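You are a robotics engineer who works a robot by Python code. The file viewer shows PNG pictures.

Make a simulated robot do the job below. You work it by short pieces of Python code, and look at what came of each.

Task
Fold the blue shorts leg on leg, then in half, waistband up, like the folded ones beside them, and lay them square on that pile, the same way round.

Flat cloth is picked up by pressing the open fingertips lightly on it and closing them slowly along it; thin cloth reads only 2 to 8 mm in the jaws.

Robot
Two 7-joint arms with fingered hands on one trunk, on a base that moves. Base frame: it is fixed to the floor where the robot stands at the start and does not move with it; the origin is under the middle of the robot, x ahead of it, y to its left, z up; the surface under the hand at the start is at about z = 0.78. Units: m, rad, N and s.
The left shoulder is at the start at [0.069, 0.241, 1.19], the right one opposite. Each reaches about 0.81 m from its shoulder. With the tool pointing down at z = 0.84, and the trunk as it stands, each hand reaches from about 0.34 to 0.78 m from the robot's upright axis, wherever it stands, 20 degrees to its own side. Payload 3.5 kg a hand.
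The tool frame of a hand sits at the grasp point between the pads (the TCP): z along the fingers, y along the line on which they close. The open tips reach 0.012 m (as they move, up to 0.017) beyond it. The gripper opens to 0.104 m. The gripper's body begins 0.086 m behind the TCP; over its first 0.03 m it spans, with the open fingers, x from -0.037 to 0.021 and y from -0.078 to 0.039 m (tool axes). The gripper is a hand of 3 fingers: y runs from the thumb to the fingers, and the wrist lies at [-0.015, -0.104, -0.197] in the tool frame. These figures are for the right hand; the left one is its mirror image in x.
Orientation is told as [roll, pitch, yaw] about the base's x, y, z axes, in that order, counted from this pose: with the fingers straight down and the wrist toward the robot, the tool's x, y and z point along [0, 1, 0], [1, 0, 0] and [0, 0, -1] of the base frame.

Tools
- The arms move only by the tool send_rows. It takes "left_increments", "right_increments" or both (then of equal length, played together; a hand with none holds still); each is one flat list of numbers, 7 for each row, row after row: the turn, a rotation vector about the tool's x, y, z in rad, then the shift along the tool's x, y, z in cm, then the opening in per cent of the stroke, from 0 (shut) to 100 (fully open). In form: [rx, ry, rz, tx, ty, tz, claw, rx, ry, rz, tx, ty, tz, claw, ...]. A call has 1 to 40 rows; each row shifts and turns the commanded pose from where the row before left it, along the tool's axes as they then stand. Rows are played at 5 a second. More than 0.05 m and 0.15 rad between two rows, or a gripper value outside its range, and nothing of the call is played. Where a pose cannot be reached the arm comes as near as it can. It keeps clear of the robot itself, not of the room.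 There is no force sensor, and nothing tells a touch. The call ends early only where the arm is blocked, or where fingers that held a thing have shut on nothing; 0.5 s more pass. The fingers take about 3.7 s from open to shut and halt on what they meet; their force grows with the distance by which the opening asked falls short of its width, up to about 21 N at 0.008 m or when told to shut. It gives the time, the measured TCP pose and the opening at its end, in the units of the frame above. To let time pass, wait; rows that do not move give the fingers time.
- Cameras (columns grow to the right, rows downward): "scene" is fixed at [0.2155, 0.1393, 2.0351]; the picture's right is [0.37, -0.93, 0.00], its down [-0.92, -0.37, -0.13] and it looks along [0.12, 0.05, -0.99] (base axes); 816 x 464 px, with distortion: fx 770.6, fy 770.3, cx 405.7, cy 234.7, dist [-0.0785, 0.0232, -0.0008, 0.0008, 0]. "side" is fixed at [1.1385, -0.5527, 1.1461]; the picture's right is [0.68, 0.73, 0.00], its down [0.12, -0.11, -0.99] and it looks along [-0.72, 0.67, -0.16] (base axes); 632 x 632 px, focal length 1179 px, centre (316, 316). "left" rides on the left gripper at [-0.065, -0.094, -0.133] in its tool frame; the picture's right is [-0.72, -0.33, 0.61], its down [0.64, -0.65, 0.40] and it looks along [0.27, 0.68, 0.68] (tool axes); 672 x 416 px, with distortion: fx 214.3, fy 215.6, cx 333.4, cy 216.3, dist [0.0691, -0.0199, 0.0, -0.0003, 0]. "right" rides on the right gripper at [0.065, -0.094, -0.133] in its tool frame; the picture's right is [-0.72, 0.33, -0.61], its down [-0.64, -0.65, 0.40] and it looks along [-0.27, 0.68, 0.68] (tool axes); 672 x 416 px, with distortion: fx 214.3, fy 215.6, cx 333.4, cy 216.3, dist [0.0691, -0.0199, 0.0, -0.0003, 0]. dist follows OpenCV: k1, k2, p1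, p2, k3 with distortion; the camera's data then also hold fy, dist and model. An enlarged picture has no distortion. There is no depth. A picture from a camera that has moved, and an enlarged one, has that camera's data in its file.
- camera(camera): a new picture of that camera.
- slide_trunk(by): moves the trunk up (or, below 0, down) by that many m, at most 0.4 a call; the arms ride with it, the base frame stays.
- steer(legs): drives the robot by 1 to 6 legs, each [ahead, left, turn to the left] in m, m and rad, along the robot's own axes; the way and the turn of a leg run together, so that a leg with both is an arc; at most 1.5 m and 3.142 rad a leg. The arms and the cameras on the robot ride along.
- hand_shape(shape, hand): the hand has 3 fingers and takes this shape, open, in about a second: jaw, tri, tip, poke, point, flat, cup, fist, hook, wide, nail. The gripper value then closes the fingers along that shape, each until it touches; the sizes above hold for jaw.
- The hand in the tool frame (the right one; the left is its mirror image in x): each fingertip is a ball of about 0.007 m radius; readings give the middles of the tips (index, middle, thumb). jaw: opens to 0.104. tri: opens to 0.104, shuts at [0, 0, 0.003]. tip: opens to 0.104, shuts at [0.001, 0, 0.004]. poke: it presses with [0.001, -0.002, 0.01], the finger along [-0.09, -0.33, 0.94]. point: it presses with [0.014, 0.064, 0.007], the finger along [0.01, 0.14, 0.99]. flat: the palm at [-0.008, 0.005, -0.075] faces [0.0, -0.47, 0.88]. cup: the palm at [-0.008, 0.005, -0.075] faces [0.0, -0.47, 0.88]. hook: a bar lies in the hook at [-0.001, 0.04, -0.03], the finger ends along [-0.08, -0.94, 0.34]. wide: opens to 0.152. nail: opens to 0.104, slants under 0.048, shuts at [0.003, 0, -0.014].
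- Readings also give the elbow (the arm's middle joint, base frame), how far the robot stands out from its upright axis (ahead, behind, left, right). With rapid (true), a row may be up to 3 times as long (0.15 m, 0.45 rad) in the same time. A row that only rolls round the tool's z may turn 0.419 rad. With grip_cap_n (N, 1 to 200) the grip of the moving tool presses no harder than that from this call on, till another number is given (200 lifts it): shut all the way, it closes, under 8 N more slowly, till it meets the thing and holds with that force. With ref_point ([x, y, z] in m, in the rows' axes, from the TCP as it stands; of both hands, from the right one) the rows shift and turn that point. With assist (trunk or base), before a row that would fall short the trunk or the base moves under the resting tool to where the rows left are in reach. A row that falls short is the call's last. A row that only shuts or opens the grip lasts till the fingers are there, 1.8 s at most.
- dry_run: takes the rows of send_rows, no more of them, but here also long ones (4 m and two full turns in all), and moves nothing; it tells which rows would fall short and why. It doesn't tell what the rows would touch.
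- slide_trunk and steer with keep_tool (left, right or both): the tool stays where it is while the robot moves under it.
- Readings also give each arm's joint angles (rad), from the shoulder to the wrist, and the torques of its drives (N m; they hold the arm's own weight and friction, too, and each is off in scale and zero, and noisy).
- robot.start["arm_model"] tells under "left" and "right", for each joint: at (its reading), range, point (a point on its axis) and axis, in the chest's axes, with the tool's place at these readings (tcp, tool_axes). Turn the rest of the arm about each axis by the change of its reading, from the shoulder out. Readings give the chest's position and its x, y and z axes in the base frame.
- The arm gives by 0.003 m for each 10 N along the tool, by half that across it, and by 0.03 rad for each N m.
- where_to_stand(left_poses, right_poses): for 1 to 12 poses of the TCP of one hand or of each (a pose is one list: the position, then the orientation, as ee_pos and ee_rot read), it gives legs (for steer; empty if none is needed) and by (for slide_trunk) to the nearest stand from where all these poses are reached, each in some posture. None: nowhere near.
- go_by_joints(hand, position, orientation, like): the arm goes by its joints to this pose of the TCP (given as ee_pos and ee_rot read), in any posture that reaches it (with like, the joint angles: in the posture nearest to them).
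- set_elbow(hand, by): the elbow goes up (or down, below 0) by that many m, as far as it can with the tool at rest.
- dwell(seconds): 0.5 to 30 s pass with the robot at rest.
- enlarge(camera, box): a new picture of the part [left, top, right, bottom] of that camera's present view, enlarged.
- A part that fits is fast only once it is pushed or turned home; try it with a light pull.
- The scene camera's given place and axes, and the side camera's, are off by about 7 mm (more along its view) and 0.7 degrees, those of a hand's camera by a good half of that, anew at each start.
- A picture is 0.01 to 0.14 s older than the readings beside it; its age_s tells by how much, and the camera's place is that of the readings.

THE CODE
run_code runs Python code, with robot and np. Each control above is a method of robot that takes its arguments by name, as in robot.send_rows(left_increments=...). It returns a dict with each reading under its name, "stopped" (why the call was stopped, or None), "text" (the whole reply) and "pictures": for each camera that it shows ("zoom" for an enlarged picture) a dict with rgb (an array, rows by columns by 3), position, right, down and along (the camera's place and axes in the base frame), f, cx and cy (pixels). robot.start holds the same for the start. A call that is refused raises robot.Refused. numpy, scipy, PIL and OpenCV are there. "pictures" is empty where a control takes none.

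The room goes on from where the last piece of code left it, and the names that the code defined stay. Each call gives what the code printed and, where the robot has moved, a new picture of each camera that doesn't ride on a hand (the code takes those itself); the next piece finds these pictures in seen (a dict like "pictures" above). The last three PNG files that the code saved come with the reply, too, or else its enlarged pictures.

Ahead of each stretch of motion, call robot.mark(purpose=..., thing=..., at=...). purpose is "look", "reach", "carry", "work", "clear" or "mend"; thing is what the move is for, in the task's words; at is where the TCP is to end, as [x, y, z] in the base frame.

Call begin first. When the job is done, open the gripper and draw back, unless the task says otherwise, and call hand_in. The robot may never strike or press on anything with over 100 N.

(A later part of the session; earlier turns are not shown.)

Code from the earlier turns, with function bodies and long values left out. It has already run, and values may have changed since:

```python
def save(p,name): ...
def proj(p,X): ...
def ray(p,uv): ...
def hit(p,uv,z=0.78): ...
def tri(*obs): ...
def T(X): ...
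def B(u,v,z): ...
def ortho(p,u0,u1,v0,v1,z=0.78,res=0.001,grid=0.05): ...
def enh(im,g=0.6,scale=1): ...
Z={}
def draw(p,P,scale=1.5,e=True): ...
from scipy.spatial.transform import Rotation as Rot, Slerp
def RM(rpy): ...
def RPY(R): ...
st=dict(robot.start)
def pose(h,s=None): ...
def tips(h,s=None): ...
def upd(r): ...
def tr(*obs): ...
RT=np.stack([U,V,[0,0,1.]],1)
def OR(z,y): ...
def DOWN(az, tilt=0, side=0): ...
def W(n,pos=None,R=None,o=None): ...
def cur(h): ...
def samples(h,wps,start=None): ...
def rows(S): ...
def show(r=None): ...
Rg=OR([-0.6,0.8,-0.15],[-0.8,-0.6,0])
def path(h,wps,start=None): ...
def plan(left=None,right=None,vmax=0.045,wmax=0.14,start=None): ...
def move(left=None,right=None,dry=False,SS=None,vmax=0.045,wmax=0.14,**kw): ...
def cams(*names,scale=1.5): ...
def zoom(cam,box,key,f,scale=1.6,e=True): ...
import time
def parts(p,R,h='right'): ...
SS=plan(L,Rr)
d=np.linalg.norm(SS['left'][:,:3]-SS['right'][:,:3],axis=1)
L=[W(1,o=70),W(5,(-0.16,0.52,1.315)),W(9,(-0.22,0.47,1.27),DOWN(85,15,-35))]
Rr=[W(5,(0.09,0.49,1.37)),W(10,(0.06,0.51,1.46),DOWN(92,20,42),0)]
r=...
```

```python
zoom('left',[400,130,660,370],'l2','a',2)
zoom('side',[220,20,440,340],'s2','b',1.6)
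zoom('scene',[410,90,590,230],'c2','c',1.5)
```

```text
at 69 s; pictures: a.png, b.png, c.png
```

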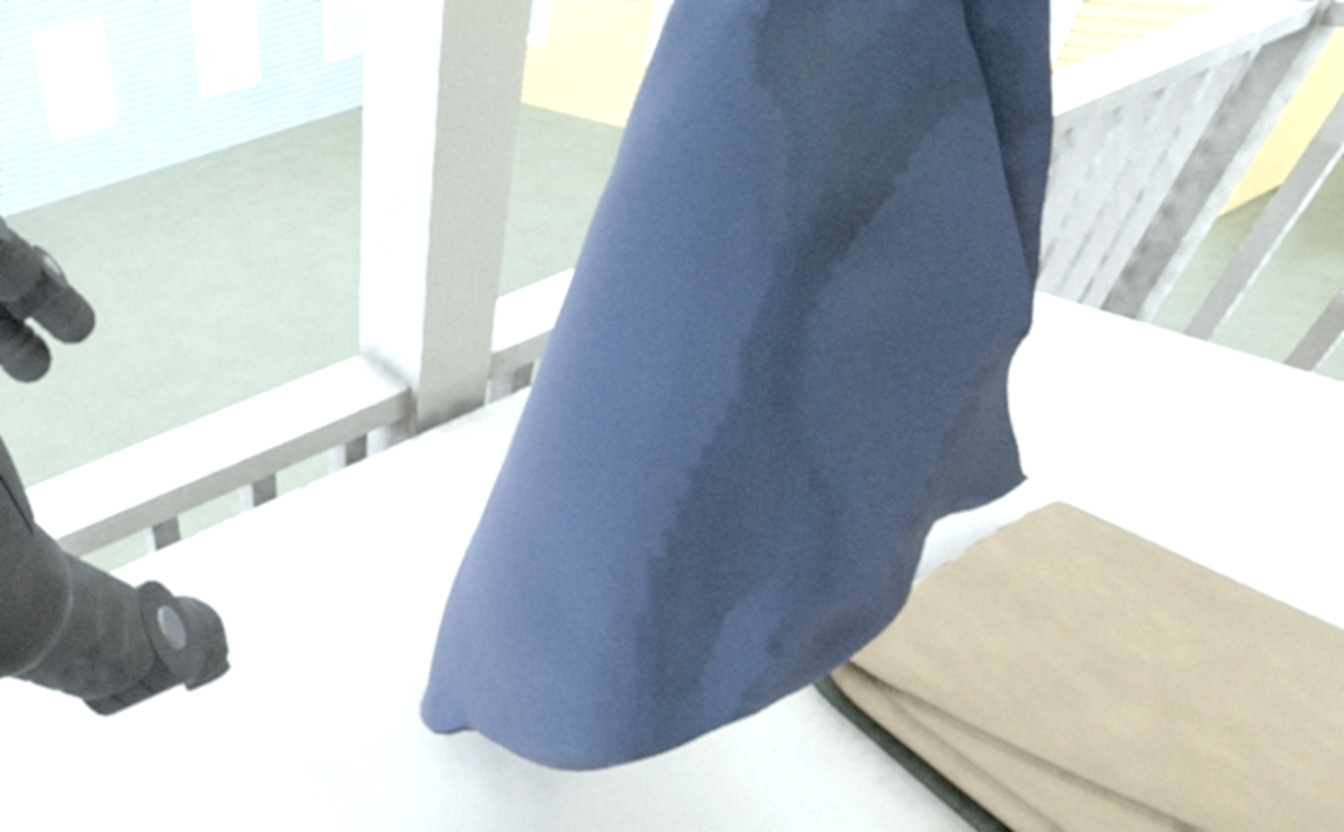

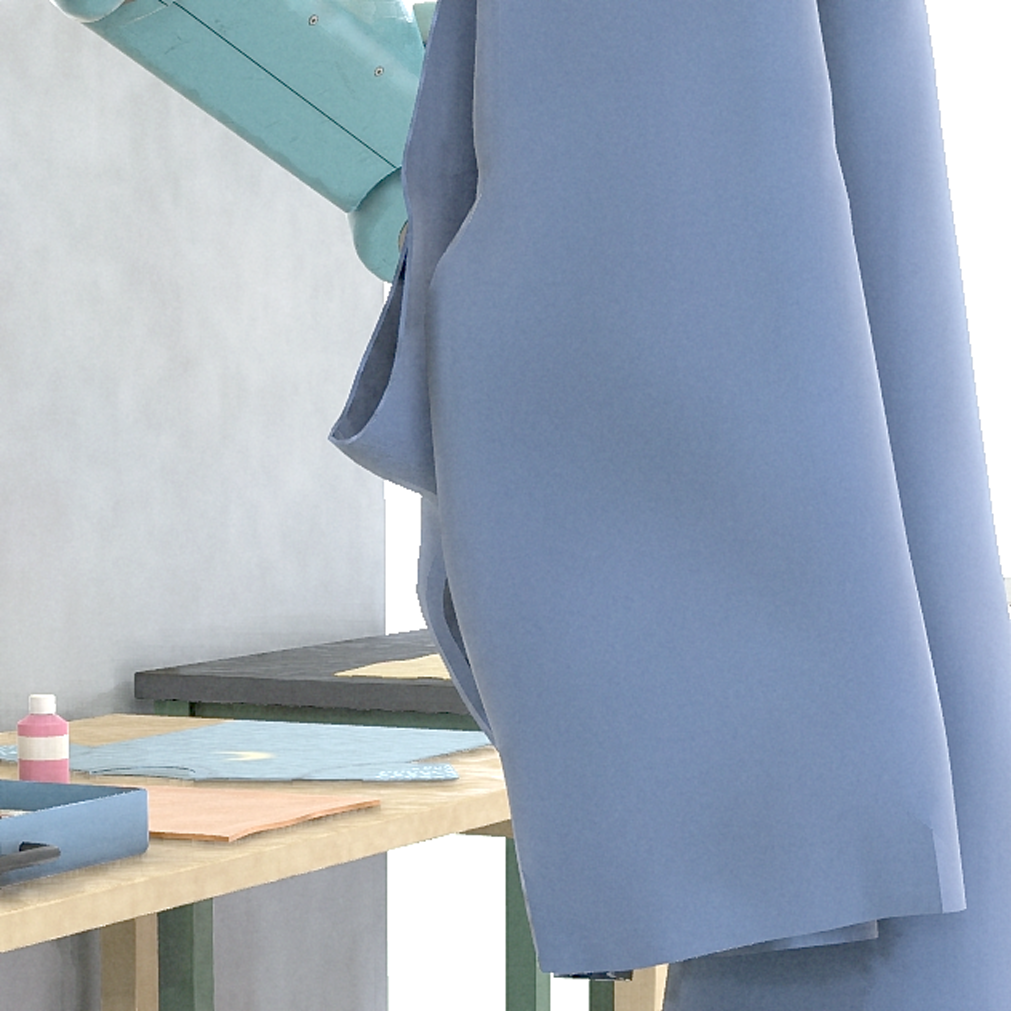

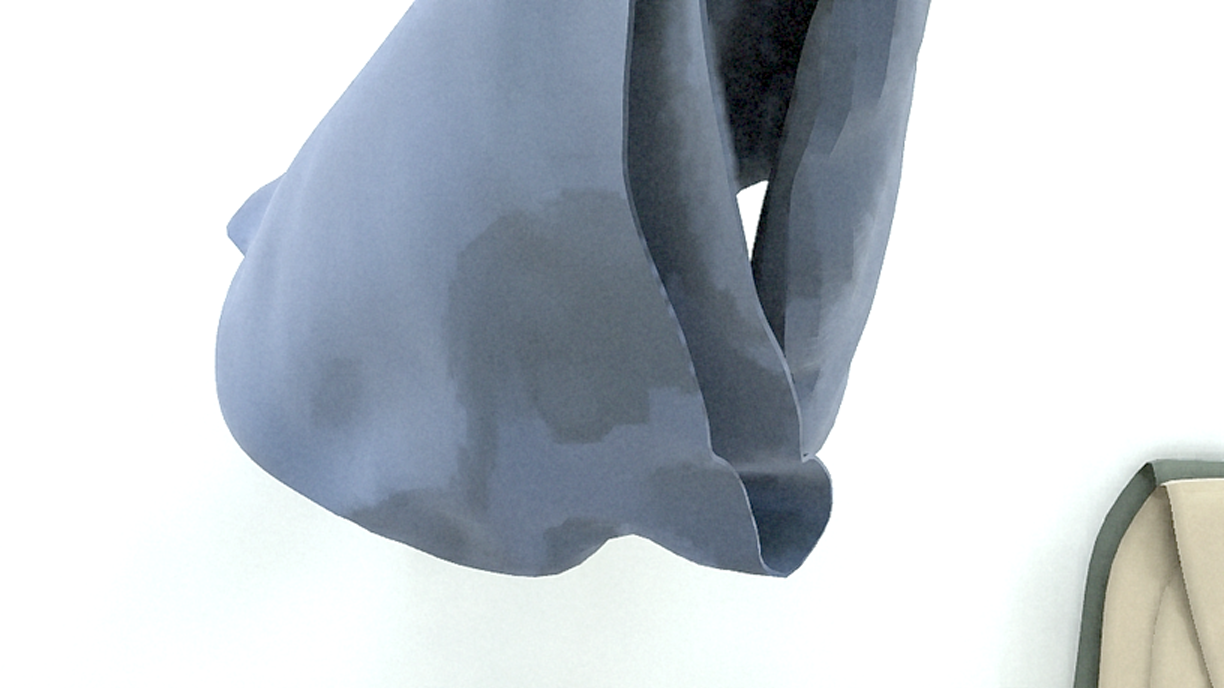

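```python
zoom('left',[520,200,640,320],'l2','a',1.5)
zoom('side',[240,60,360,200],'s2','b',1.3)
zoom('scene',[470,165,560,225],'c2','c',1.3)
```

```text
at 73 s; pictures: a.png, b.png, c.png
```

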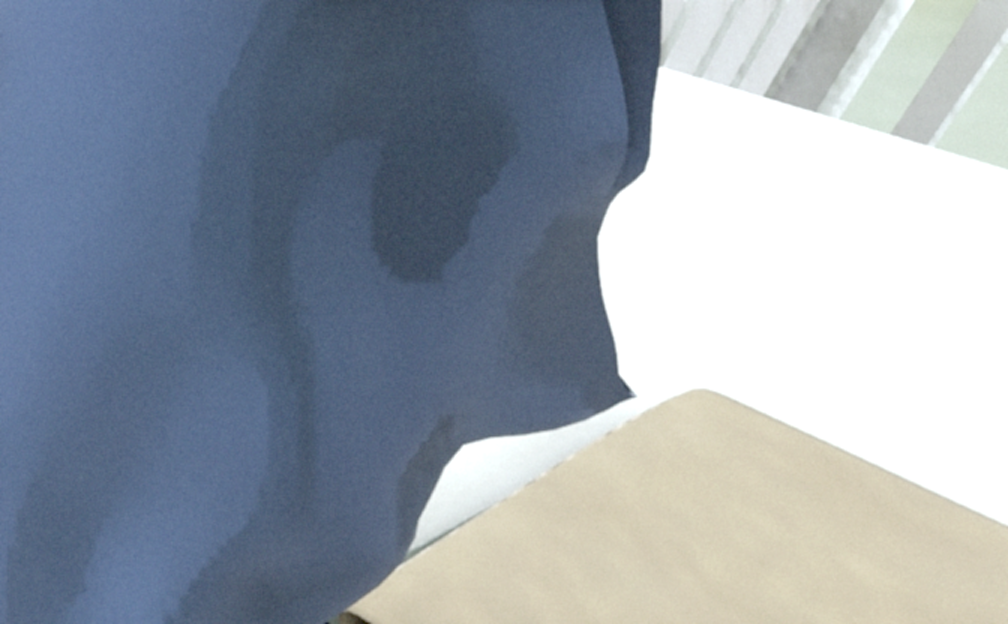

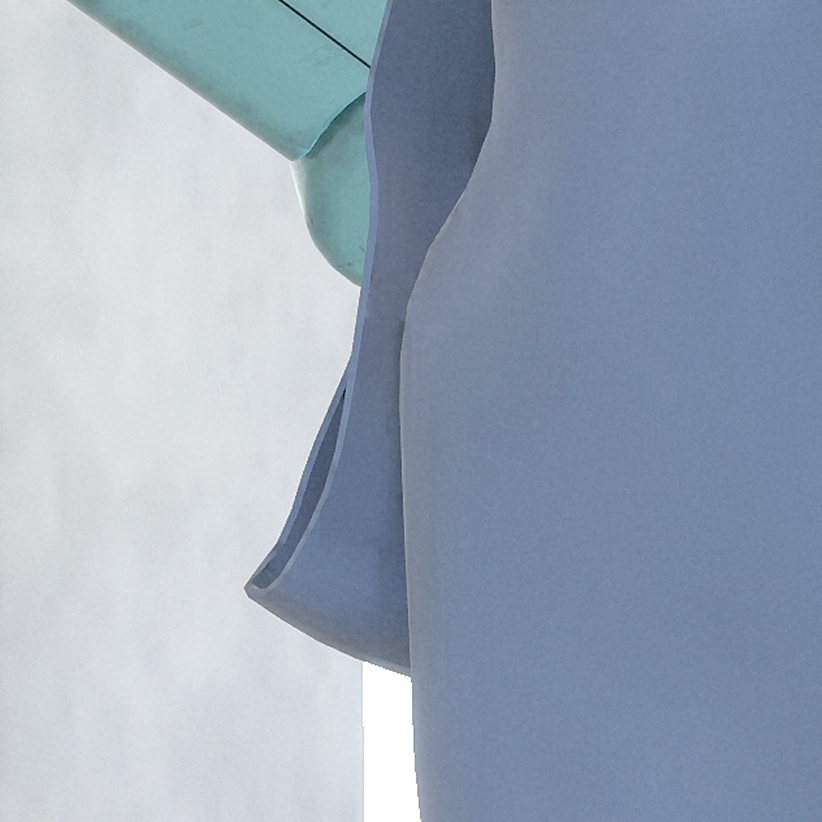

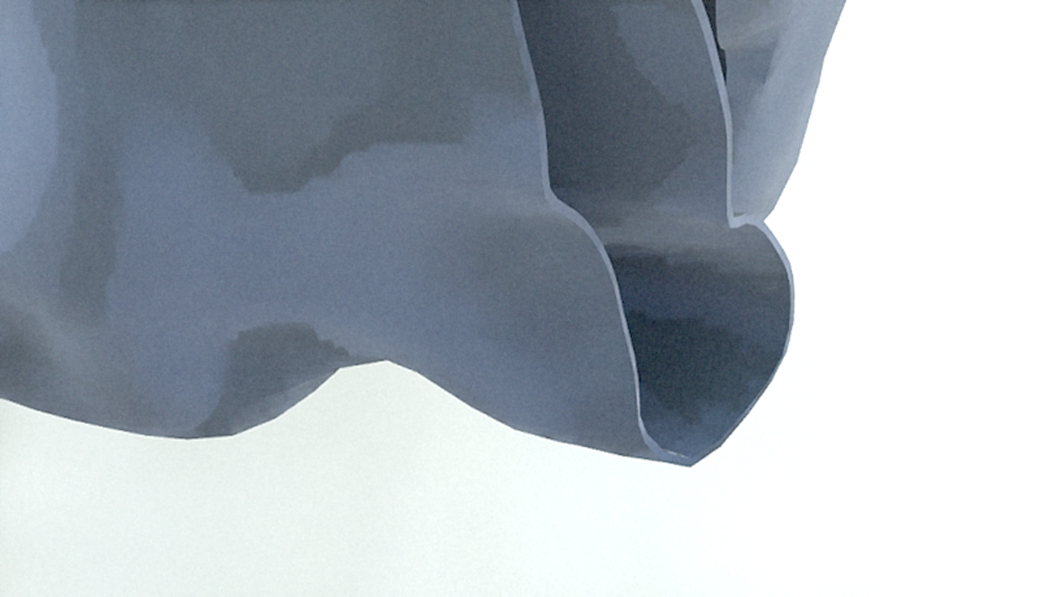

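```python
def fix(p):
    q=dict(p)
    if abs(p['position'][0]-1.1385)<1e-3: q['cx']=p['cx']+0.005*p['f']; q['cy']=p['cy']-0.0014*p['f']
    return q
def tr(*obs):
    X,e=tri(*[(fix(Z[k]),np.array(uv)/s) for k,uv,s in obs]); print('T',T(X).round(3),np.round(e,4)); return X
Q={}
Q['c']=tr(('c2',(690,465),1.3),('s2',(245,590),1.3),('l2',(637,397),1.5))
tr(('s2',(245,590),1.3),('l2',(637,397),1.5)); tr(('c2',(690,465),1.3),('s2',(245,590),1.3));tr(('c2',(690,465),1.3),('l2',(637,397),1.5))
Q['n']=tr(('c2',(385,360),1.3),('l2',(463,445),1.5))
Q['F']=tr(('c2',(550,198),1.3),('l2',(612,203),1.5))
Q['K']=tr(('c2',(765,222),1.3),('l2',(645,172),1.5))
Q['K2']=tr(('c2',(765,222),1.3),('s2',(352,355),1.3))
Q['hip']=tr(('c2',(210,437),1.3),('l2',(405,560),1.5))
r=robot.enlarge(camera='scene',box=[150,40,280,200]); Z['k']=r['pictures']['zoom']
save(draw(Z['k'],{n:X for n,X in zip('imt',tips('left'))},1.5),'a.png')
r=robot.enlarge(camera='left',box=[280,180,400,340]); Z['k']=r['pictures']['zoom']
save(draw(Z['k'],{n:X for n,X in zip('imt',tips('left'))},1.5),'b.png')
```

```text
T [0.1   0.411 1.12 ] [0.0078 0.0021 0.007 ]
T [0.108 0.417 1.119] [0.0011 0.0011]
T [0.098 0.407 1.119] [0.0041 0.0041]
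T [0.099 0.409 1.124] [0.0072 0.0072]
T [0.063 0.423 1.117] [0.0064 0.0064]
T [0.073 0.426 1.186] [0.0033 0.0033]
T [0.098 0.427 1.181] [0.0062 0.0062]
T [0.104 0.429 1.15 ] [0.0017 0.0017]
T [0.044 0.417 1.093] [0.0064 0.0064]
at 77 s; pictures: a.png, b.png
```

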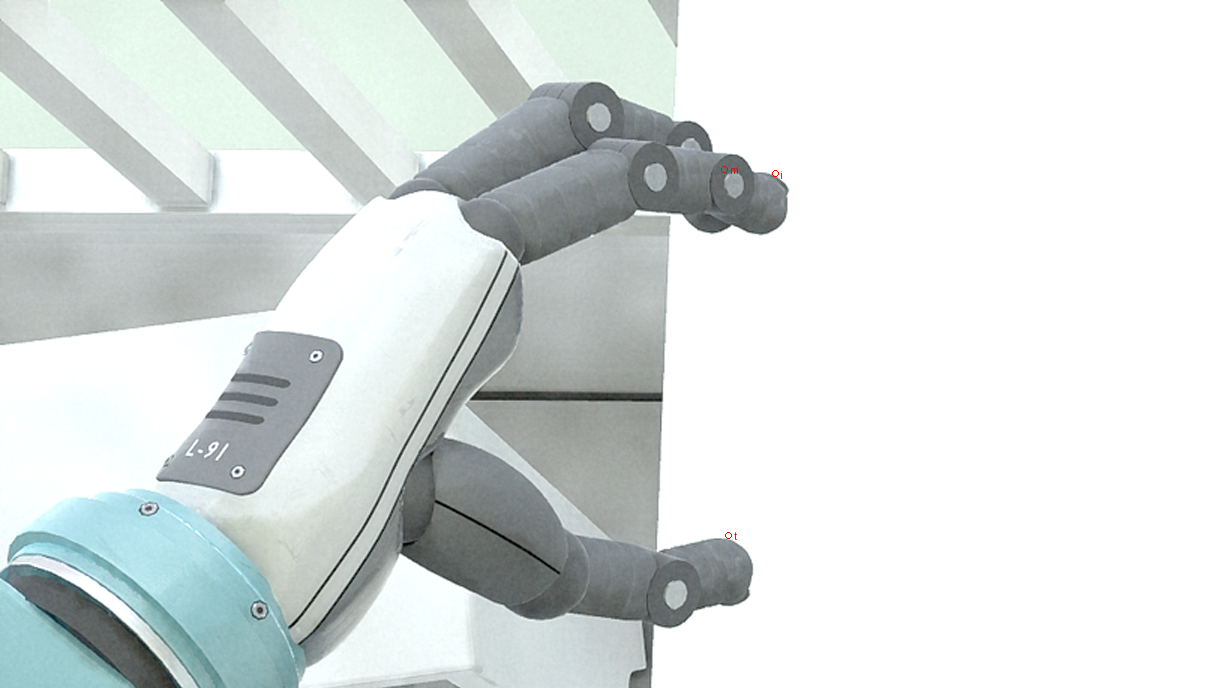

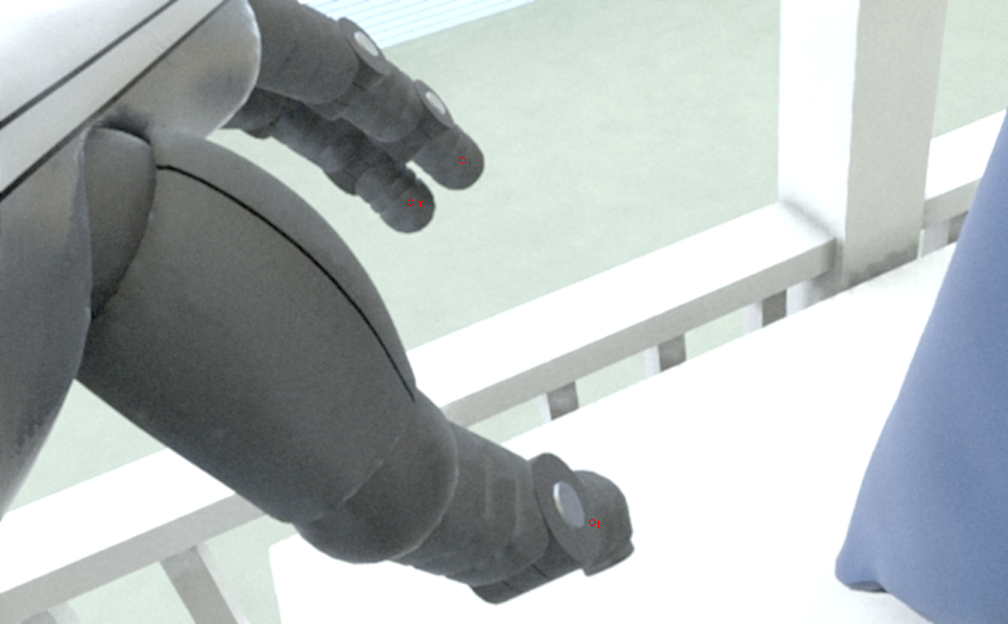

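```python
from scipy.optimize import least_squares
r=robot.enlarge(camera='scene',box=[150,40,280,200]); Z['k']=r['pictures']['zoom']
tl=tips('left')
OBS=[(Z['k'],np.array((762,208))/1.5,tl[0]),(Z['k'],np.array((710,207))/1.5,tl[1]),(Z['k'],np.array((724,566))/1.5,tl[2])]
tr_=B(0.1798,0.3798,0.9996)+np.array([[0.005,0.0582,0.0029],[-0.0118,0.0592,0.0043],[0.0001,-0.0589,0.0018]])@Rg.T
OBS+=[(Z['pileS'],np.array((231,394))/1.7,tr_[1]),(Z['pileS'],np.array((497,200))/1.7,tr_[2])]
def adj(p,x):
    q=dict(p);R=Rot.from_rotvec(x[:3]).as_matrix()
    for k in('right','down','along'):q[k]=R@p[k]
    q['position']=p['position']+x[3:];return q
def fitS():
    def f(x):
        e=[(proj(adj(p,x),X)[0]-uv)/p['f']*np.linalg.norm(X-p['position'])/0.0012 for p,uv,X in OBS]
        return np.r_[np.ravel(e),x[:3]/0.008,x[3:]/np.array([0.005,0.005,0.009])]
    s=least_squares(f,np.zeros(6));print(s.x.round(4),f(s.x).round(1));return s.x
XS=fitS()
def fix(p):
    q=dict(p)
    if abs(p['position'][0]-1.1385)<1e-3: q['cx']=p['cx']+0.005*p['f']; q['cy']=p['cy']-0.0014*p['f']
    if abs(p['position'][2]-2.0351)<1e-4 and not p.get('fixed'): q=adj(p,XS); q['fixed']=True
    return q
Q={}
Q['c']=tr(('c2',(690,465),1.3),('s2',(245,590),1.3),('l2',(637,397),1.5))
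Q['n']=tr(('c2',(385,360),1.3),('l2',(463,445),1.5))
Q['F']=tr(('c2',(550,198),1.3),('l2',(612,203),1.5))
Q['K']=tr(('c2',(765,222),1.3),('l2',(645,172),1.5))
Q['hip']=tr(('c2',(210,437),1.3),('l2',(405,560),1.5))
print('pile')
for n,s,l1,l2 in [('far right',(1178,78),(278,330),(320,368)),('far left',(522,74),(328,542),(470,668)),('waist right',(1232,727),(591,3),(689,78)),('waist left',(753,724),(724,68),(875,245)),('hem top',(503,557),(680,257),(852,457)),('hem 2',(455,525),(676,307),(850,505)),('hem dark',(424,496),(671,366),(842,547))]:
    print(n,end=' ');tr(('pileS',s,1.7),('pileL',l1,1.5),('pileL2',l2,1.8))
```

```text
[ 0.0033 -0.0039 -0.0101  0.003  -0.0005  0.0004] [ 0.3 -0.   0.7 -0.7 -0.8  0.6 -0.4 -0.3  0.2  0.3  0.4 -0.5 -1.3  0.6
 -0.1  0. ]
T [0.102 0.413 1.12 ] [0.0046 0.0011 0.0047]
T [0.065 0.426 1.115] [0.0035 0.0035]
T [0.076 0.429 1.185] [0.0007 0.0007]
T [0.101 0.43  1.18 ] [0.0037 0.0037]
T [0.046 0.421 1.09 ] [0.0033 0.0033]
pile
far right T [0.561 0.497 0.806] [0.0005 0.0006 0.0003]
far left T [0.29  0.5   0.804] [0.0004 0.0013 0.0011]
waist right T [0.566 0.231 0.8  ] [0.0003 0.0015 0.0017]
waist left T [0.374 0.235 0.8  ] [0.0014 0.0003 0.0012]
hem top T [0.276 0.303 0.799] [0.0025 0.0006 0.0021]
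hem 2 T [0.258 0.316 0.794] [0.0021 0.0005 0.002 ]
hem dark T [0.249 0.329 0.78 ] [0.0022 0.0008 0.0014]
at 80 s; pictures: 114_zoom.png
```

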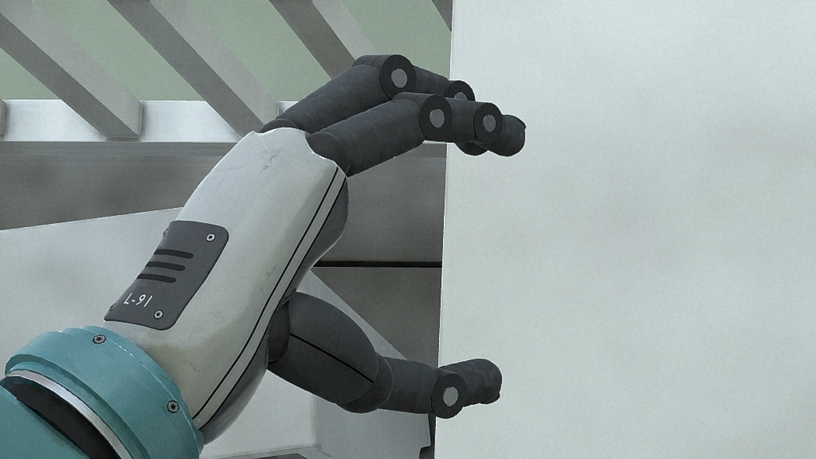

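```python
def rz(a): return Rot.from_euler('z',a,degrees=True).as_matrix()
Rl=OR([0.53,0.81,0.25],[-0.825,0.475,0.15]); zt=(RT.T@Rl)[:,2]
for pr,Rr_ in [((0.10,0.52,1.46),DOWN(-8,5,42)),((0.10,0.52,1.46),DOWN(-8,20,42)),((0.10,0.52,1.46),DOWN(-8,-10,35))]:
    g=np.array([pr[0]-0.095,pr[1]-0.015,1.14])
    print(parts(pr,Rr_),parts(g,Rl,'left'))
    r=move(left=[W(20,g-0.09*zt,Rl,55),W(5,g)],right=[W(20,pr,Rr_)],dry=True)
```

```text
{'wrist': array([-0.034,  0.394,  1.587]), 'cam': array([-0.011,  0.494,  1.594])} {'wrist': array([-0.011,  0.297,  1.06 ]), 'cam': array([0.014, 0.33 , 1.154])}
rows 26
left hand would fall short: row 5, 6, 7, 8, 9, 10, 11, 12, 13, 14, 15, 16, 17, 18, 19, 20, 22 (row 5: joint 4 at its end (1 is at the shoulder); short by 0.004 m and 0.017 rad; another posture of the arm reaches the last pose; with assist the robot looks for a place from which the rows are in reach)
right hand would fall short: row 18 (row 18: joint 2 at its end (1 is at the shoulder); short by 0.001 m and 0.052 rad; the last pose is in reach with the trunk moved by 0.2 m; with assist the robot looks for a place from which the rows are in reach)
{'wrist': array([-0.063,  0.399,  1.553]), 'cam': array([-0.041,  0.499,  1.562])} {'wrist': array([-0.011,  0.297,  1.06 ]), 'cam': array([0.014, 0.33 , 1.154])}
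rows 25
left hand would fall short: row 5, 6, 7, 8, 9, 10, 11, 12, 13, 14, 15, 16, 17, 18, 19, 21 (row 5: joint 4 at its end (1 is at the shoulder); short by 0.006 m and 0.035 rad; another posture of the arm reaches the last pose; with assist the robot looks for a place from which the rows are in reach)
right hand would fall short: row 17, 18 (row 17: joint 2 at its end (1 is at the shoulder); short by 0.001 m and 0.07 rad; no clear posture reaches the last pose from here; it does with the base 0.071 m ahead and 0.071 to the left; it does with the tool turned by [0.175, -0.087, 0.175] rad about the base axes; with assist the robot looks for a place from which the rows are in reach)
{'wrist': array([0.007, 0.406, 1.629]), 'cam': array([0.03 , 0.507, 1.62 ])} {'wrist': array([-0.011,  0.297,  1.06 ]), 'cam': array([0.014, 0.33 , 1.154])}
rows 26
left hand would fall short: row 5, 6, 7, 8, 9, 10, 11, 12, 13, 14, 15, 16, 17, 18, 19, 20, 22 (row 5: joint 4 at its end (1 is at the shoulder); short by 0.004 m and 0.017 rad; another posture of the arm reaches the last pose; with assist the robot looks for a place from which the rows are in reach)
at 83 s; pictures: scene, side
```

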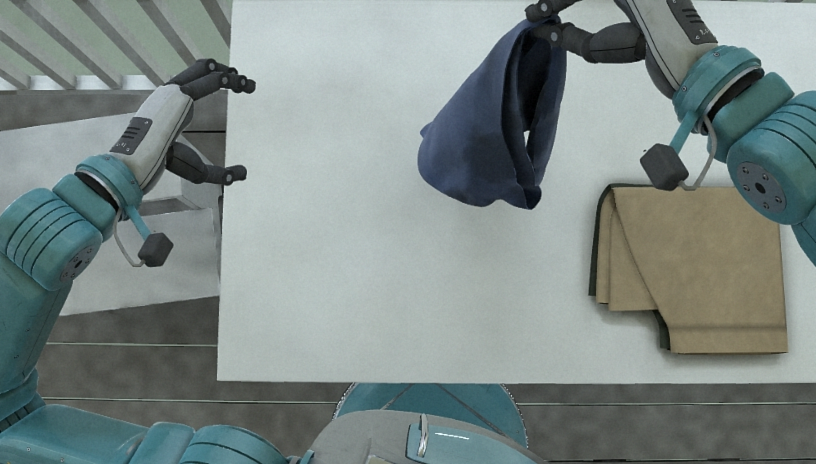

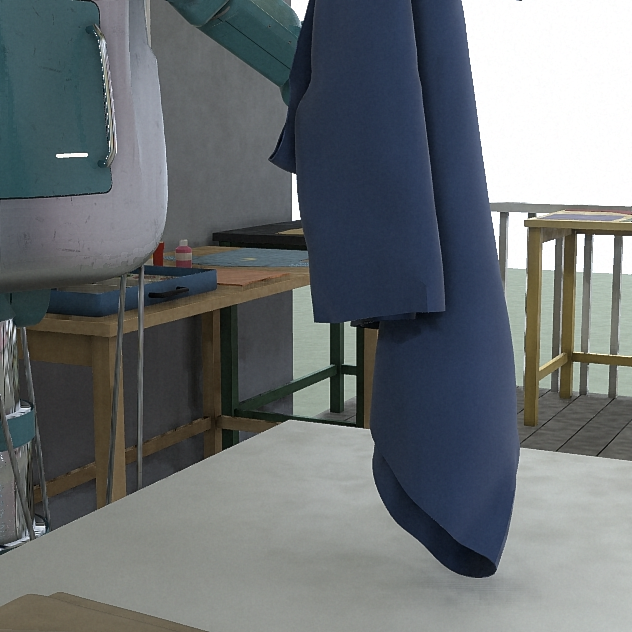

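```python
for pr,a in [((0.12,0.60,1.46),-100),((0.13,0.58,1.46),-112),((0.15,0.60,1.46),-112)]:
    Rr_=DOWN(92+a,-10,38); Rl=rz(a+100)@OR([0.53,0.81,0.25],[-0.825,0.475,0.15]); zt=(RT.T@Rl)[:,2]
    g=np.array(pr)+rz(a)@np.array([0.025,-0.085,0]);g[2]=1.14
    print(pr,a,parts(pr,Rr_),parts(g,Rl,'left'))
    r=move(left=[W(9,(-0.15,0.50,1.2),OR([0.7,0.55,-0.45],[-0.45,0.85,0.3])),W(11,g-0.08*zt,Rl,55),W(5,g)],right=[W(20,pr,Rr_)],dry=True)
```

```text
(0.12, 0.6, 1.46) -100 {'wrist': array([0.025, 0.479, 1.622]), 'cam': array([0.049, 0.579, 1.619])} {'wrist': array([0.016, 0.382, 1.06 ]), 'cam': array([0.041, 0.416, 1.154])}
rows 26
left hand would fall short: row 5, 6, 7, 8, 9, 10, 11, 12, 13, 14, 15, 16, 19, 20, 21, 22, 23, 24, 25, 26 (row 5: joint 4 at its end (1 is at the shoulder); short by 0.007 m and 0.052 rad; another posture of the arm reaches the last pose; with assist the robot looks for a place from which the rows are in reach)
right hand would fall short: row 16, 17, 18, 19 (row 16: joint 2 at its end (1 is at the shoulder); short by 0.005 m and 0.087 rad; no clear posture reaches the last pose from here; it does with the base 0.1 m ahead and 0.0 to the left and the trunk moved by 0.15; it does with the tool turned by [0.384, -0.332, 0.157] rad about the base axes; with assist the robot looks for a place from which the rows are in reach)
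(0.13, 0.58, 1.46) -112 {'wrist': array([0.012, 0.481, 1.622]), 'cam': array([0.056, 0.574, 1.619])} {'wrist': array([-0.017,  0.389,  1.06 ]), 'cam': array([0.015, 0.416, 1.154])}
rows 26
left hand would fall short: row 5, 6, 7, 8, 9, 10, 11, 12, 17, 18, 19, 20, 21, 22, 23, 24, 25 (row 5: joint 4 at its end (1 is at the shoulder); short by 0.012 m and 0.087 rad; another posture of the arm reaches the last pose; with assist the robot looks for a place from which the rows are in reach)
right hand would fall short: row 16, 17, 18, 19 (row 16: joint 2 at its end (1 is at the shoulder); short by 0.005 m and 0.105 rad; no clear posture reaches the last pose from here; it does with the base 0.1 m ahead and 0.0 to the left and the trunk moved by 0.15; it does with the tool turned by [0.297, -0.401, 0.157] rad about the base axes; with assist the robot looks for a place from which the rows are in reach)
(0.15, 0.6, 1.46) -112 {'wrist': array([0.032, 0.501, 1.622]), 'cam': array([0.076, 0.594, 1.619])} {'wrist': array([0.003, 0.409, 1.06 ]), 'cam': array([0.035, 0.436, 1.154])}
rows 26
left hand would fall short: row 5, 6, 7, 8, 9, 10, 11, 12, 16, 17, 18, 19, 20, 21, 22, 23, 24, 25 (row 5: joint 4 at its end (1 is at the shoulder); short by 0.012 m and 0.087 rad; another posture of the arm reaches the last pose; with assist the robot looks for a place from which the rows are in reach)
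right hand would fall short: row 15, 16, 17, 18, 19 (row 15: joint 2 at its end (1 is at the shoulder); short by 0.003 m and 0.052 rad; no clear posture reaches the last pose from here; it does with the base 0.071 m ahead and 0.071 to the left and the trunk moved by 0.15; with assist the robot looks for a place from which the rows are in reach)
at 87 s; pictures: scene, side
```

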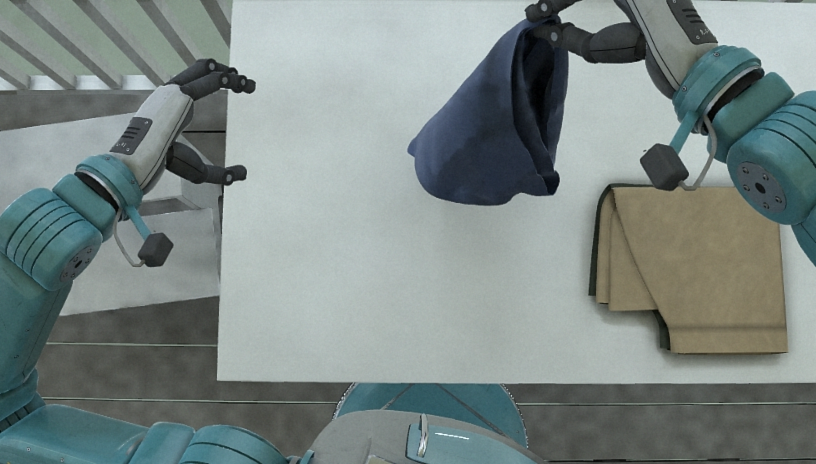

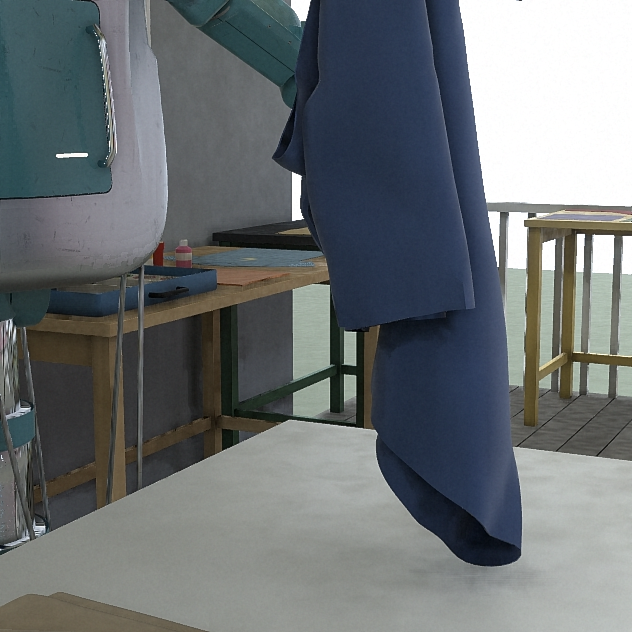

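```python
AM=robot.start['arm_model']
def fk(h,q,cp=None,ca=None):
    m=AM[h];cp=np.array(st['chest position'] if cp is None else cp);C=np.array(st['chest axes'] if ca is None else ca).T
    R=np.eye(3);t=np.zeros(3);pts=[]
    for i in range(7):
        a=np.array(m['axis'][i]);a=a/np.linalg.norm(a);p=np.array(m['point'][i]);pts.append(cp+C@(R@p+t))
        Ri=Rot.from_rotvec(a*(q[i]-m['at'][i])).as_matrix();t=R@(p-Ri@p)+t;R=R@Ri
    return cp+C@(R@np.array(m['tcp'])+t),C@R@np.array(m['tool_axes']).T,np.array(pts)
def ik(h,p,R,q0,cp=None,ca=None,w=0.003):
    lo,hi=np.array(AM[h]['range']).T
    def f(q):
        a,b,_=fk(h,q,cp,ca);return np.r_[(a-p),0.2*Rot.from_matrix(b@R.T).as_rotvec(),w*(q-q0)]
    s=least_squares(f,np.clip(q0,lo+0.031,hi-0.031),bounds=(lo+0.03,hi-0.03));e=f(s.x)
    return s.x,np.linalg.norm(e[:6]),np.minimum(s.x-lo,hi-s.x).min()
for h in['left','right']:
    a,b,P=fk(h,st[h+'_joint angles']);print(a-st[h+'_ee_pos'],np.abs(b-pose(h)[1]).max(),T(P).round(2))
zoom('right',[270,200,400,330],'r2','a',1.5)
zoom('scene',[400,0,600,220],'c2','b',1.8)
zoom('left',[400,60,670,370],'l2','c',2)
```

```text
[1.73844570e-05 2.69893418e-05 5.50328681e-05] 0.0011418159232702285 [[-0.15  0.1   1.34]
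 [-0.21  0.12  1.34]
 [-0.29  0.13  1.3 ]
 [-0.49  0.16  1.22]
 [-0.46  0.23  1.28]
 [-0.36  0.34  1.39]
 [-0.33  0.38  1.36]]
[ 1.02630504e-04 -1.08492678e-05  8.25814694e-04] 0.0013215513375274268 [[ 0.17 -0.03  1.34]
 [ 0.24 -0.05  1.34]
 [ 0.28 -0.    1.4 ]
 [ 0.36  0.13  1.55]
 [ 0.32  0.22  1.56]
 [ 0.21  0.37  1.55]
 [ 0.18  0.41  1.53]]
at 87 s; pictures: a.png, b.png, c.png
```

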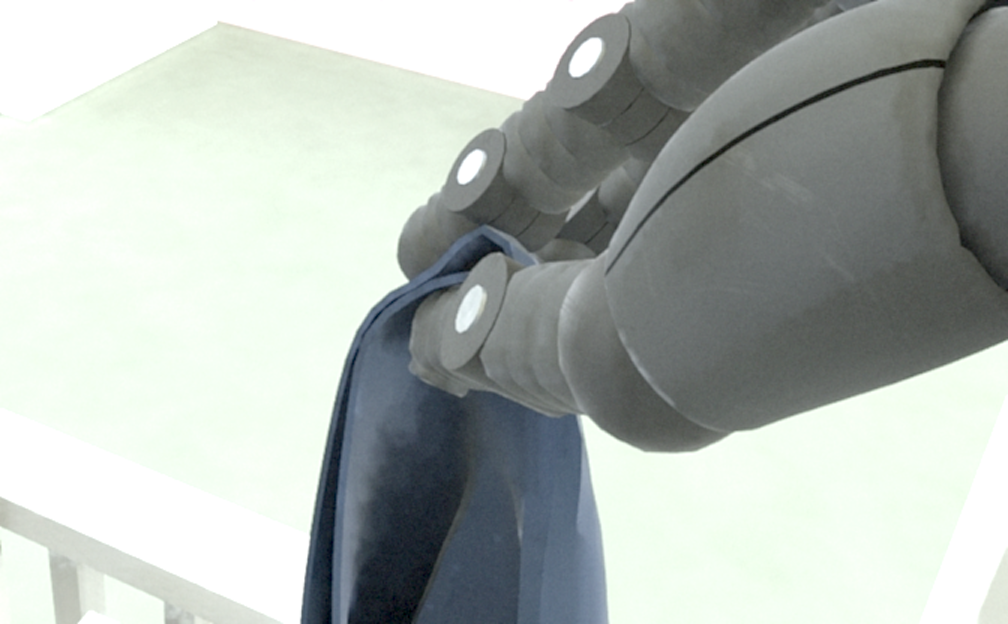

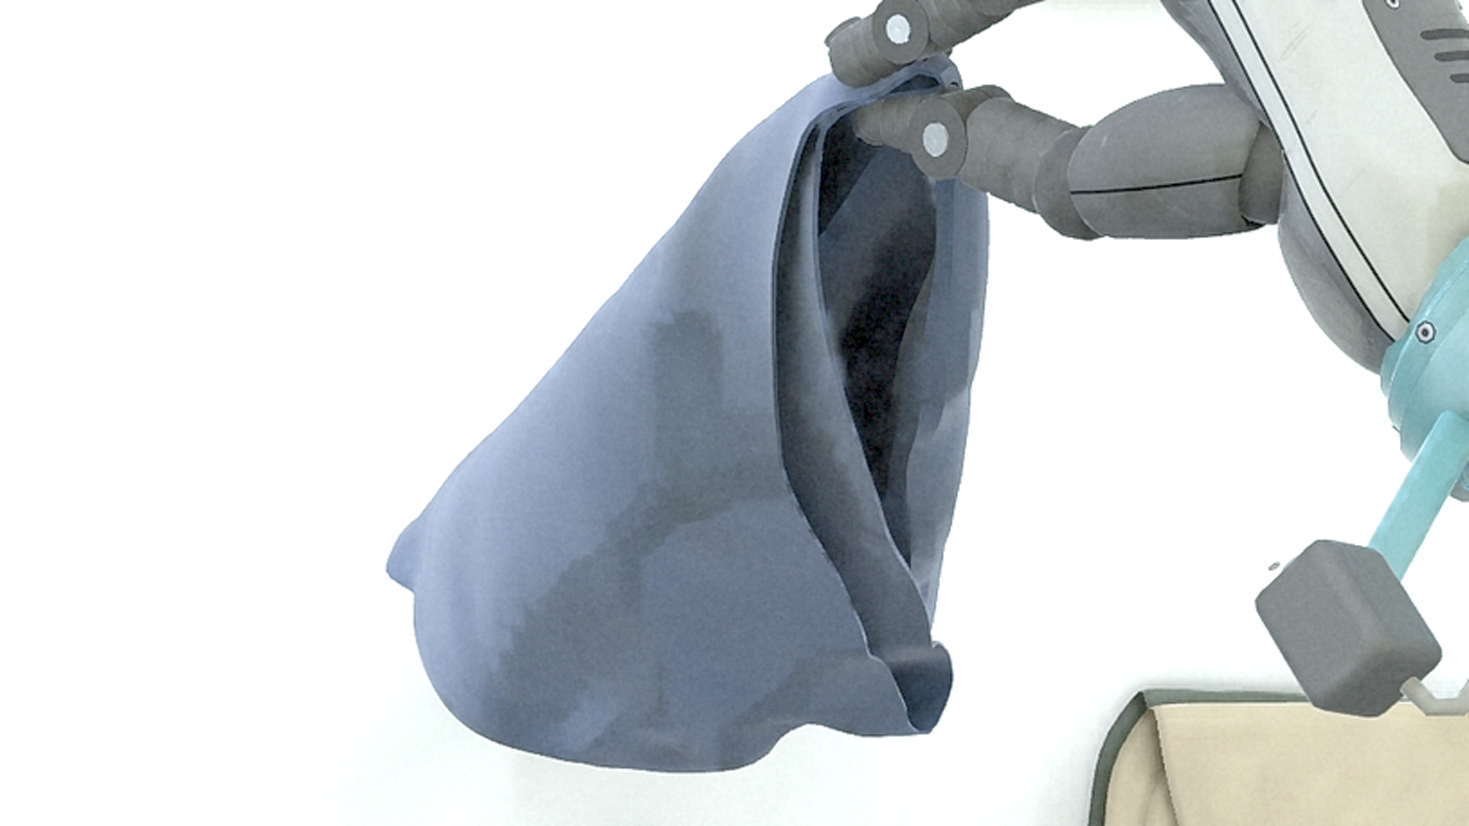

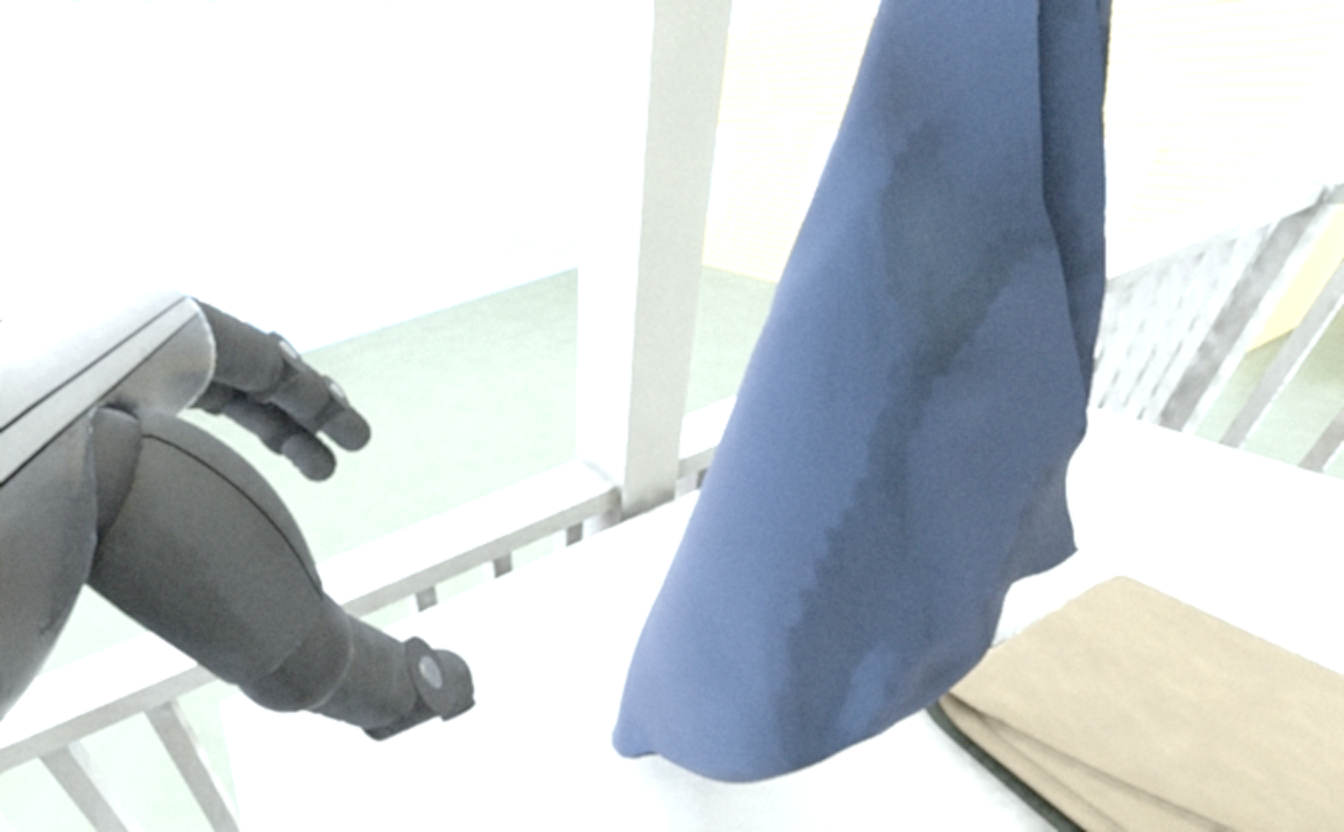

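```python
def track(h,S,q0=None,cp=None,ca=None,step=2):
    q=np.array(st[h+'_joint angles'] if q0 is None else q0);worst=0;mm=9
    for s in list(S[step::step])+[S[-1]]:
        q,e,m=ik(h,s[:3],Rot.from_quat(s[3:7]).as_matrix(),q,cp,ca);worst=max(worst,e);mm=min(mm,m)
    return q,worst,mm
print('right')
for pr in [(0.10,0.52,1.46),(0.16,0.52,1.46),(0.16,0.48,1.46),(0.16,0.55,1.44)]:
  for a in[-100,-125,-150]:
    for tl_,sd in[(-10,35),(-15,10)]:
        S=plan(right=[W(20,pr,DOWN(92+a,tl_,sd))])['right'];q,e,m=track('right',S,step=3);print(pr,a,tl_,sd,q.round(2),round(e,3),round(m,2))
print('left')
for g in[(0.0,0.50,1.14),(0.06,0.52,1.14),(-0.05,0.52,1.14)]:
  for az in[80,57,35,15]:
    Rl=rz(az-57)@OR([0.53,0.81,0.2],[-0.825,0.475,0.15]);zt=(RT.T@Rl)[:,2];g=np.array(g)
    S=plan(left=[W(9,(-0.2,0.53,1.15),OR([0.8,0.35,-0.45],[-0.3,0.9,0.3])),W(11,g-0.08*zt,Rl,55),W(5,g)])['left'];q,e,m=track('left',S,step=3);print(g,az,q.round(2),round(e,3),round(m,2))
```

```text
right
(0.1, 0.52, 1.46) -100 -10 35 [ 2.32 -0.37 -1.57  0.68  1.43 -1.86  2.49] 0.016 0.03
(0.1, 0.52, 1.46) -100 -15 10 [ 2.3  -0.37 -1.57  0.46  1.65 -1.92  2.16] 0.055 0.03
(0.1, 0.52, 1.46) -125 -10 35 [ 2.31 -0.37 -1.59  0.72  1.47 -1.98  2.86] 0.058 0.03
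(0.1, 0.52, 1.46) -125 -15 10 [ 2.32 -0.37 -1.66  0.47  1.8  -1.98  2.6 ] 0.075 0.03
(0.1, 0.52, 1.46) -150 -10 35 [ 2.38 -0.37 -1.81  0.62  1.77 -1.98  2.97] 0.107 0.03
(0.1, 0.52, 1.46) -150 -15 10 [ 2.36 -0.37 -1.86  0.45  2.12 -1.98  2.97] 0.095 0.03
(0.16, 0.52, 1.46) -100 -10 35 [ 2.49 -0.37 -2.18  0.63  2.03 -1.66  2.35] 0.0 0.03
(0.16, 0.52, 1.46) -100 -15 10 [ 2.27 -0.37 -1.57  0.31  1.54 -1.95  1.98] 0.041 0.03
(0.16, 0.52, 1.46) -125 -10 35 [ 2.31 -0.37 -1.71  0.58  1.48 -1.98  2.72] 0.035 0.03
(0.16, 0.52, 1.46) -125 -15 10 [ 2.33 -0.37 -1.91  0.35  1.94 -1.98  2.42] 0.061 0.03
(0.16, 0.52, 1.46) -150 -10 35 [ 2.37 -0.37 -1.97  0.57  1.82 -1.98  2.97] 0.08 0.03
(0.16, 0.52, 1.46) -150 -15 10 [ 2.37 -0.37 -2.16  0.38  2.3  -1.98  2.85] 0.081 0.03
(0.16, 0.48, 1.46) -100 -10 35 [ 2.79 -0.36 -2.47  1.    2.45 -1.44  2.37] 0.0 0.03
(0.16, 0.48, 1.46) -100 -15 10 [ 2.39 -0.37 -2.    0.35  2.03 -1.98  1.99] 0.019 0.03
(0.16, 0.48, 1.46) -125 -10 35 [ 2.44 -0.37 -1.94  0.67  1.82 -1.98  2.77] 0.016 0.03
(0.16, 0.48, 1.46) -125 -15 10 [ 2.46 -0.37 -2.26  0.45  2.35 -1.98  2.42] 0.04 0.03
(0.16, 0.48, 1.46) -150 -10 35 [ 2.5  -0.37 -2.16  0.66  2.11 -1.98  2.97] 0.065 0.03
(0.16, 0.48, 1.46) -150 -15 10 [ 2.49 -0.37 -2.4   0.5   2.6  -1.98  2.85] 0.062 0.03
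(0.16, 0.55, 1.44) -100 -10 35 [ 2.22 -0.37 -1.59  0.51  1.32 -1.8   2.33] 0.006 0.03
(0.16, 0.55, 1.44) -100 -15 10 [ 2.22 -0.37 -1.57  0.32  1.51 -1.87  2.  ] 0.051 0.03
(0.16, 0.55, 1.44) -125 -10 35 [ 2.19 -0.37 -1.57  0.58  1.27 -1.95  2.71] 0.045 0.03
(0.16, 0.55, 1.44) -125 -15 10 [ 2.21 -0.37 -1.57  0.34  1.55 -1.97  2.44] 0.071 0.03
(0.16, 0.55, 1.44) -150 -10 35 [ 2.25 -0.37 -1.77  0.54  1.55 -1.98  2.97] 0.09 0.03
(0.16, 0.55, 1.44) -150 -15 10 [ 2.25 -0.37 -1.82  0.33  1.91 -1.98  2.87] 0.091 0.03
left
[0.   0.5  1.14] 80 [ 0.32  0.18 -0.94  1.7  -1.54 -1.77  2.93] 0.027 0.03
[0.   0.5  1.14] 57 [-0.02  0.23 -0.62  1.99 -1.57 -1.1   2.97] 0.175 0.03
[0.   0.5  1.14] 35 [-0.26 -0.15 -0.02  2.1  -1.57 -0.01  2.97] 0.147 0.03
[0.   0.5  1.14] 15 [ 2.16  1.6  -2.54  2.47 -0.26 -0.51  2.97] 0.142 0.03
[0.06 0.52 1.14] 80 [ 0.43 -0.   -0.92  1.44 -1.55 -1.74  2.97] 0.029 0.03
[0.06 0.52 1.14] 57 [ 0.15  0.12 -0.71  1.79 -1.57 -1.16  2.97] 0.034 0.03
[0.06 0.52 1.14] 35 [-0.1  -0.05 -0.25  1.95 -1.57 -0.28  2.97] 0.144 0.03
[0.06 0.52 1.14] 15 [-0.03  0.17 -0.18  1.88 -0.44  0.08  2.17] 0.124 0.03
[-0.05  0.52  1.14] 80 [ 0.15  0.2  -0.69  1.8  -1.6  -1.54  2.96] 0.026 0.03
[-0.05  0.52  1.14] 57 [-0.16  0.14 -0.33  2.06 -1.57 -0.81  2.97] 0.171 0.03
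[-0.05  0.52  1.14] 35 [ 2.13  1.69 -2.54  2.48 -0.33 -0.7   2.97] 0.141 0.03
[-0.05  0.52  1.14] 15 [ 1.39  1.04 -2.37  1.96  1.87  1.39  0.95] 0.022 0.03
at 87 s; pictures: none, as the robot has not moved
```

```python
for pr,a in [((0.10,0.52,1.46),-90),((0.13,0.52,1.46),-100)]:
  r=move(right=[W(20,pr,DOWN(92+a,-5,42))],dry=True)
  for az,lean in[(150,60),(165,55),(150,75),(135,70)]:
    Rl=DOWN(az,0,lean); zt=(RT.T@Rl)[:,2]
    if zt[1]<0: Rl=DOWN(az,0,-lean); zt=(RT.T@Rl)[:,2]
    g=np.array(pr)+rz(a)@np.array([0.035,-0.08,0]);g[2]=1.145
    print(pr,a,az,lean,g.round(3),zt.round(2),parts(g,Rl,'left'))
    r=move(left=[W(9,(-0.14,0.52,1.2),DOWN(115,5,-40)),W(11,g-0.07*zt,Rl,55),W(5,g)],dry=True)
```

```text
rows 20
every row is in reach
(0.1, 0.52, 1.46) -90 150 60 [0.02  0.485 1.145] [ 0.43  0.75 -0.5 ] {'wrist': array([0.021, 0.279, 1.231]), 'cam': array([0.06 , 0.366, 1.268])}
rows 25
left hand would fall short: row 10, 11, 12, 13, 14, 15, 16, 17, 18, 19, 20 (row 10: joint 4 at its end (1 is at the shoulder); short by 0.012 m and 0.052 rad; another posture of the arm reaches the last pose; with assist the robot looks for a place from which the rows are in reach)
(0.1, 0.52, 1.46) -90 165 55 [0.02  0.485 1.145] [ 0.21  0.79 -0.57] {'wrist': array([0.076, 0.294, 1.246]), 'cam': array([0.092, 0.391, 1.275])}
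rows 25
left hand would fall short: row 10, 11, 12, 13, 14, 15, 16, 17, 18, 19, 20 (row 10: joint 4 at its end (1 is at the shoulder); short by 0.012 m and 0.07 rad; another posture of the arm reaches the last pose; with assist the robot looks for a place from which the rows are in reach)
(0.1, 0.52, 1.46) -90 150 75 [0.02  0.485 1.145] [ 0.48  0.84 -0.26] {'wrist': array([0.013, 0.265, 1.181]), 'cam': array([0.046, 0.341, 1.242])}
rows 25
left hand would fall short: row 10, 11, 12, 13, 14, 15, 16, 17, 18, 19, 20 (row 10: joint 4 at its end (1 is at the shoulder); short by 0.012 m and 0.052 rad; another posture of the arm reaches the last pose; with assist the robot looks for a place from which the rows are in reach)
(0.1, 0.52, 1.46) -90 135 70 [0.02  0.485 1.145] [ 0.66  0.66 -0.34] {'wrist': array([-0.041,  0.277,  1.198]), 'cam': array([0.014, 0.346, 1.252])}
rows 25
left hand would fall short: row 10, 11, 12, 13, 14, 15, 16, 17, 18, 19, 20 (row 10: joint 4 at its end (1 is at the shoulder); short by 0.011 m and 0.052 rad; another posture of the arm reaches the last pose; with assist the robot looks for a place from which the rows are in reach)
rows 21
every row is in reach
(0.13, 0.52, 1.46) -100 150 60 [0.045 0.499 1.145] [ 0.43  0.75 -0.5 ] {'wrist': array([0.046, 0.293, 1.231]), 'cam': array([0.085, 0.381, 1.268])}
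rows 25
left hand would fall short: row 10, 11, 12, 13, 14, 15, 16, 17, 18, 19, 20 (row 10: joint 4 at its end (1 is at the shoulder); short by 0.012 m and 0.052 rad; another posture of the arm reaches the last pose; with assist the robot looks for a place from which the rows are in reach)
(0.13, 0.52, 1.46) -100 165 55 [0.045 0.499 1.145] [ 0.21  0.79 -0.57] {'wrist': array([0.102, 0.308, 1.246]), 'cam': array([0.117, 0.406, 1.275])}
rows 25
left hand would fall short: row 10, 11, 12, 13, 14, 15, 16, 17, 18, 19, 20 (row 10: joint 4 at its end (1 is at the shoulder); short by 0.013 m and 0.07 rad; another posture of the arm reaches the last pose; with assist the robot looks for a place from which the rows are in reach)
(0.13, 0.52, 1.46) -100 150 75 [0.045 0.499 1.145] [ 0.48  0.84 -0.26] {'wrist': array([0.038, 0.279, 1.181]), 'cam': array([0.071, 0.356, 1.242])}
rows 25
left hand would fall short: row 10, 11, 12, 13, 14, 15, 16, 17, 18, 19, 20 (row 10: joint 4 at its end (1 is at the shoulder); short by 0.013 m and 0.052 rad; another posture of the arm reaches the last pose; with assist the robot looks for a place from which the rows are in reach)
(0.13, 0.52, 1.46) -100 135 70 [0.045 0.499 1.145] [ 0.66  0.66 -0.34] {'wrist': array([-0.016,  0.291,  1.198]), 'cam': array([0.039, 0.36 , 1.252])}
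rows 25
left hand would fall short: row 10, 11, 12, 13, 14, 15, 16, 17, 18, 19, 20 (row 10: joint 4 at its end (1 is at the shoulder); short by 0.012 m and 0.052 rad; another posture of the arm reaches the last pose; with assist the robot looks for a place from which the rows are in reach)
at 87 s; pictures: scene, side
```

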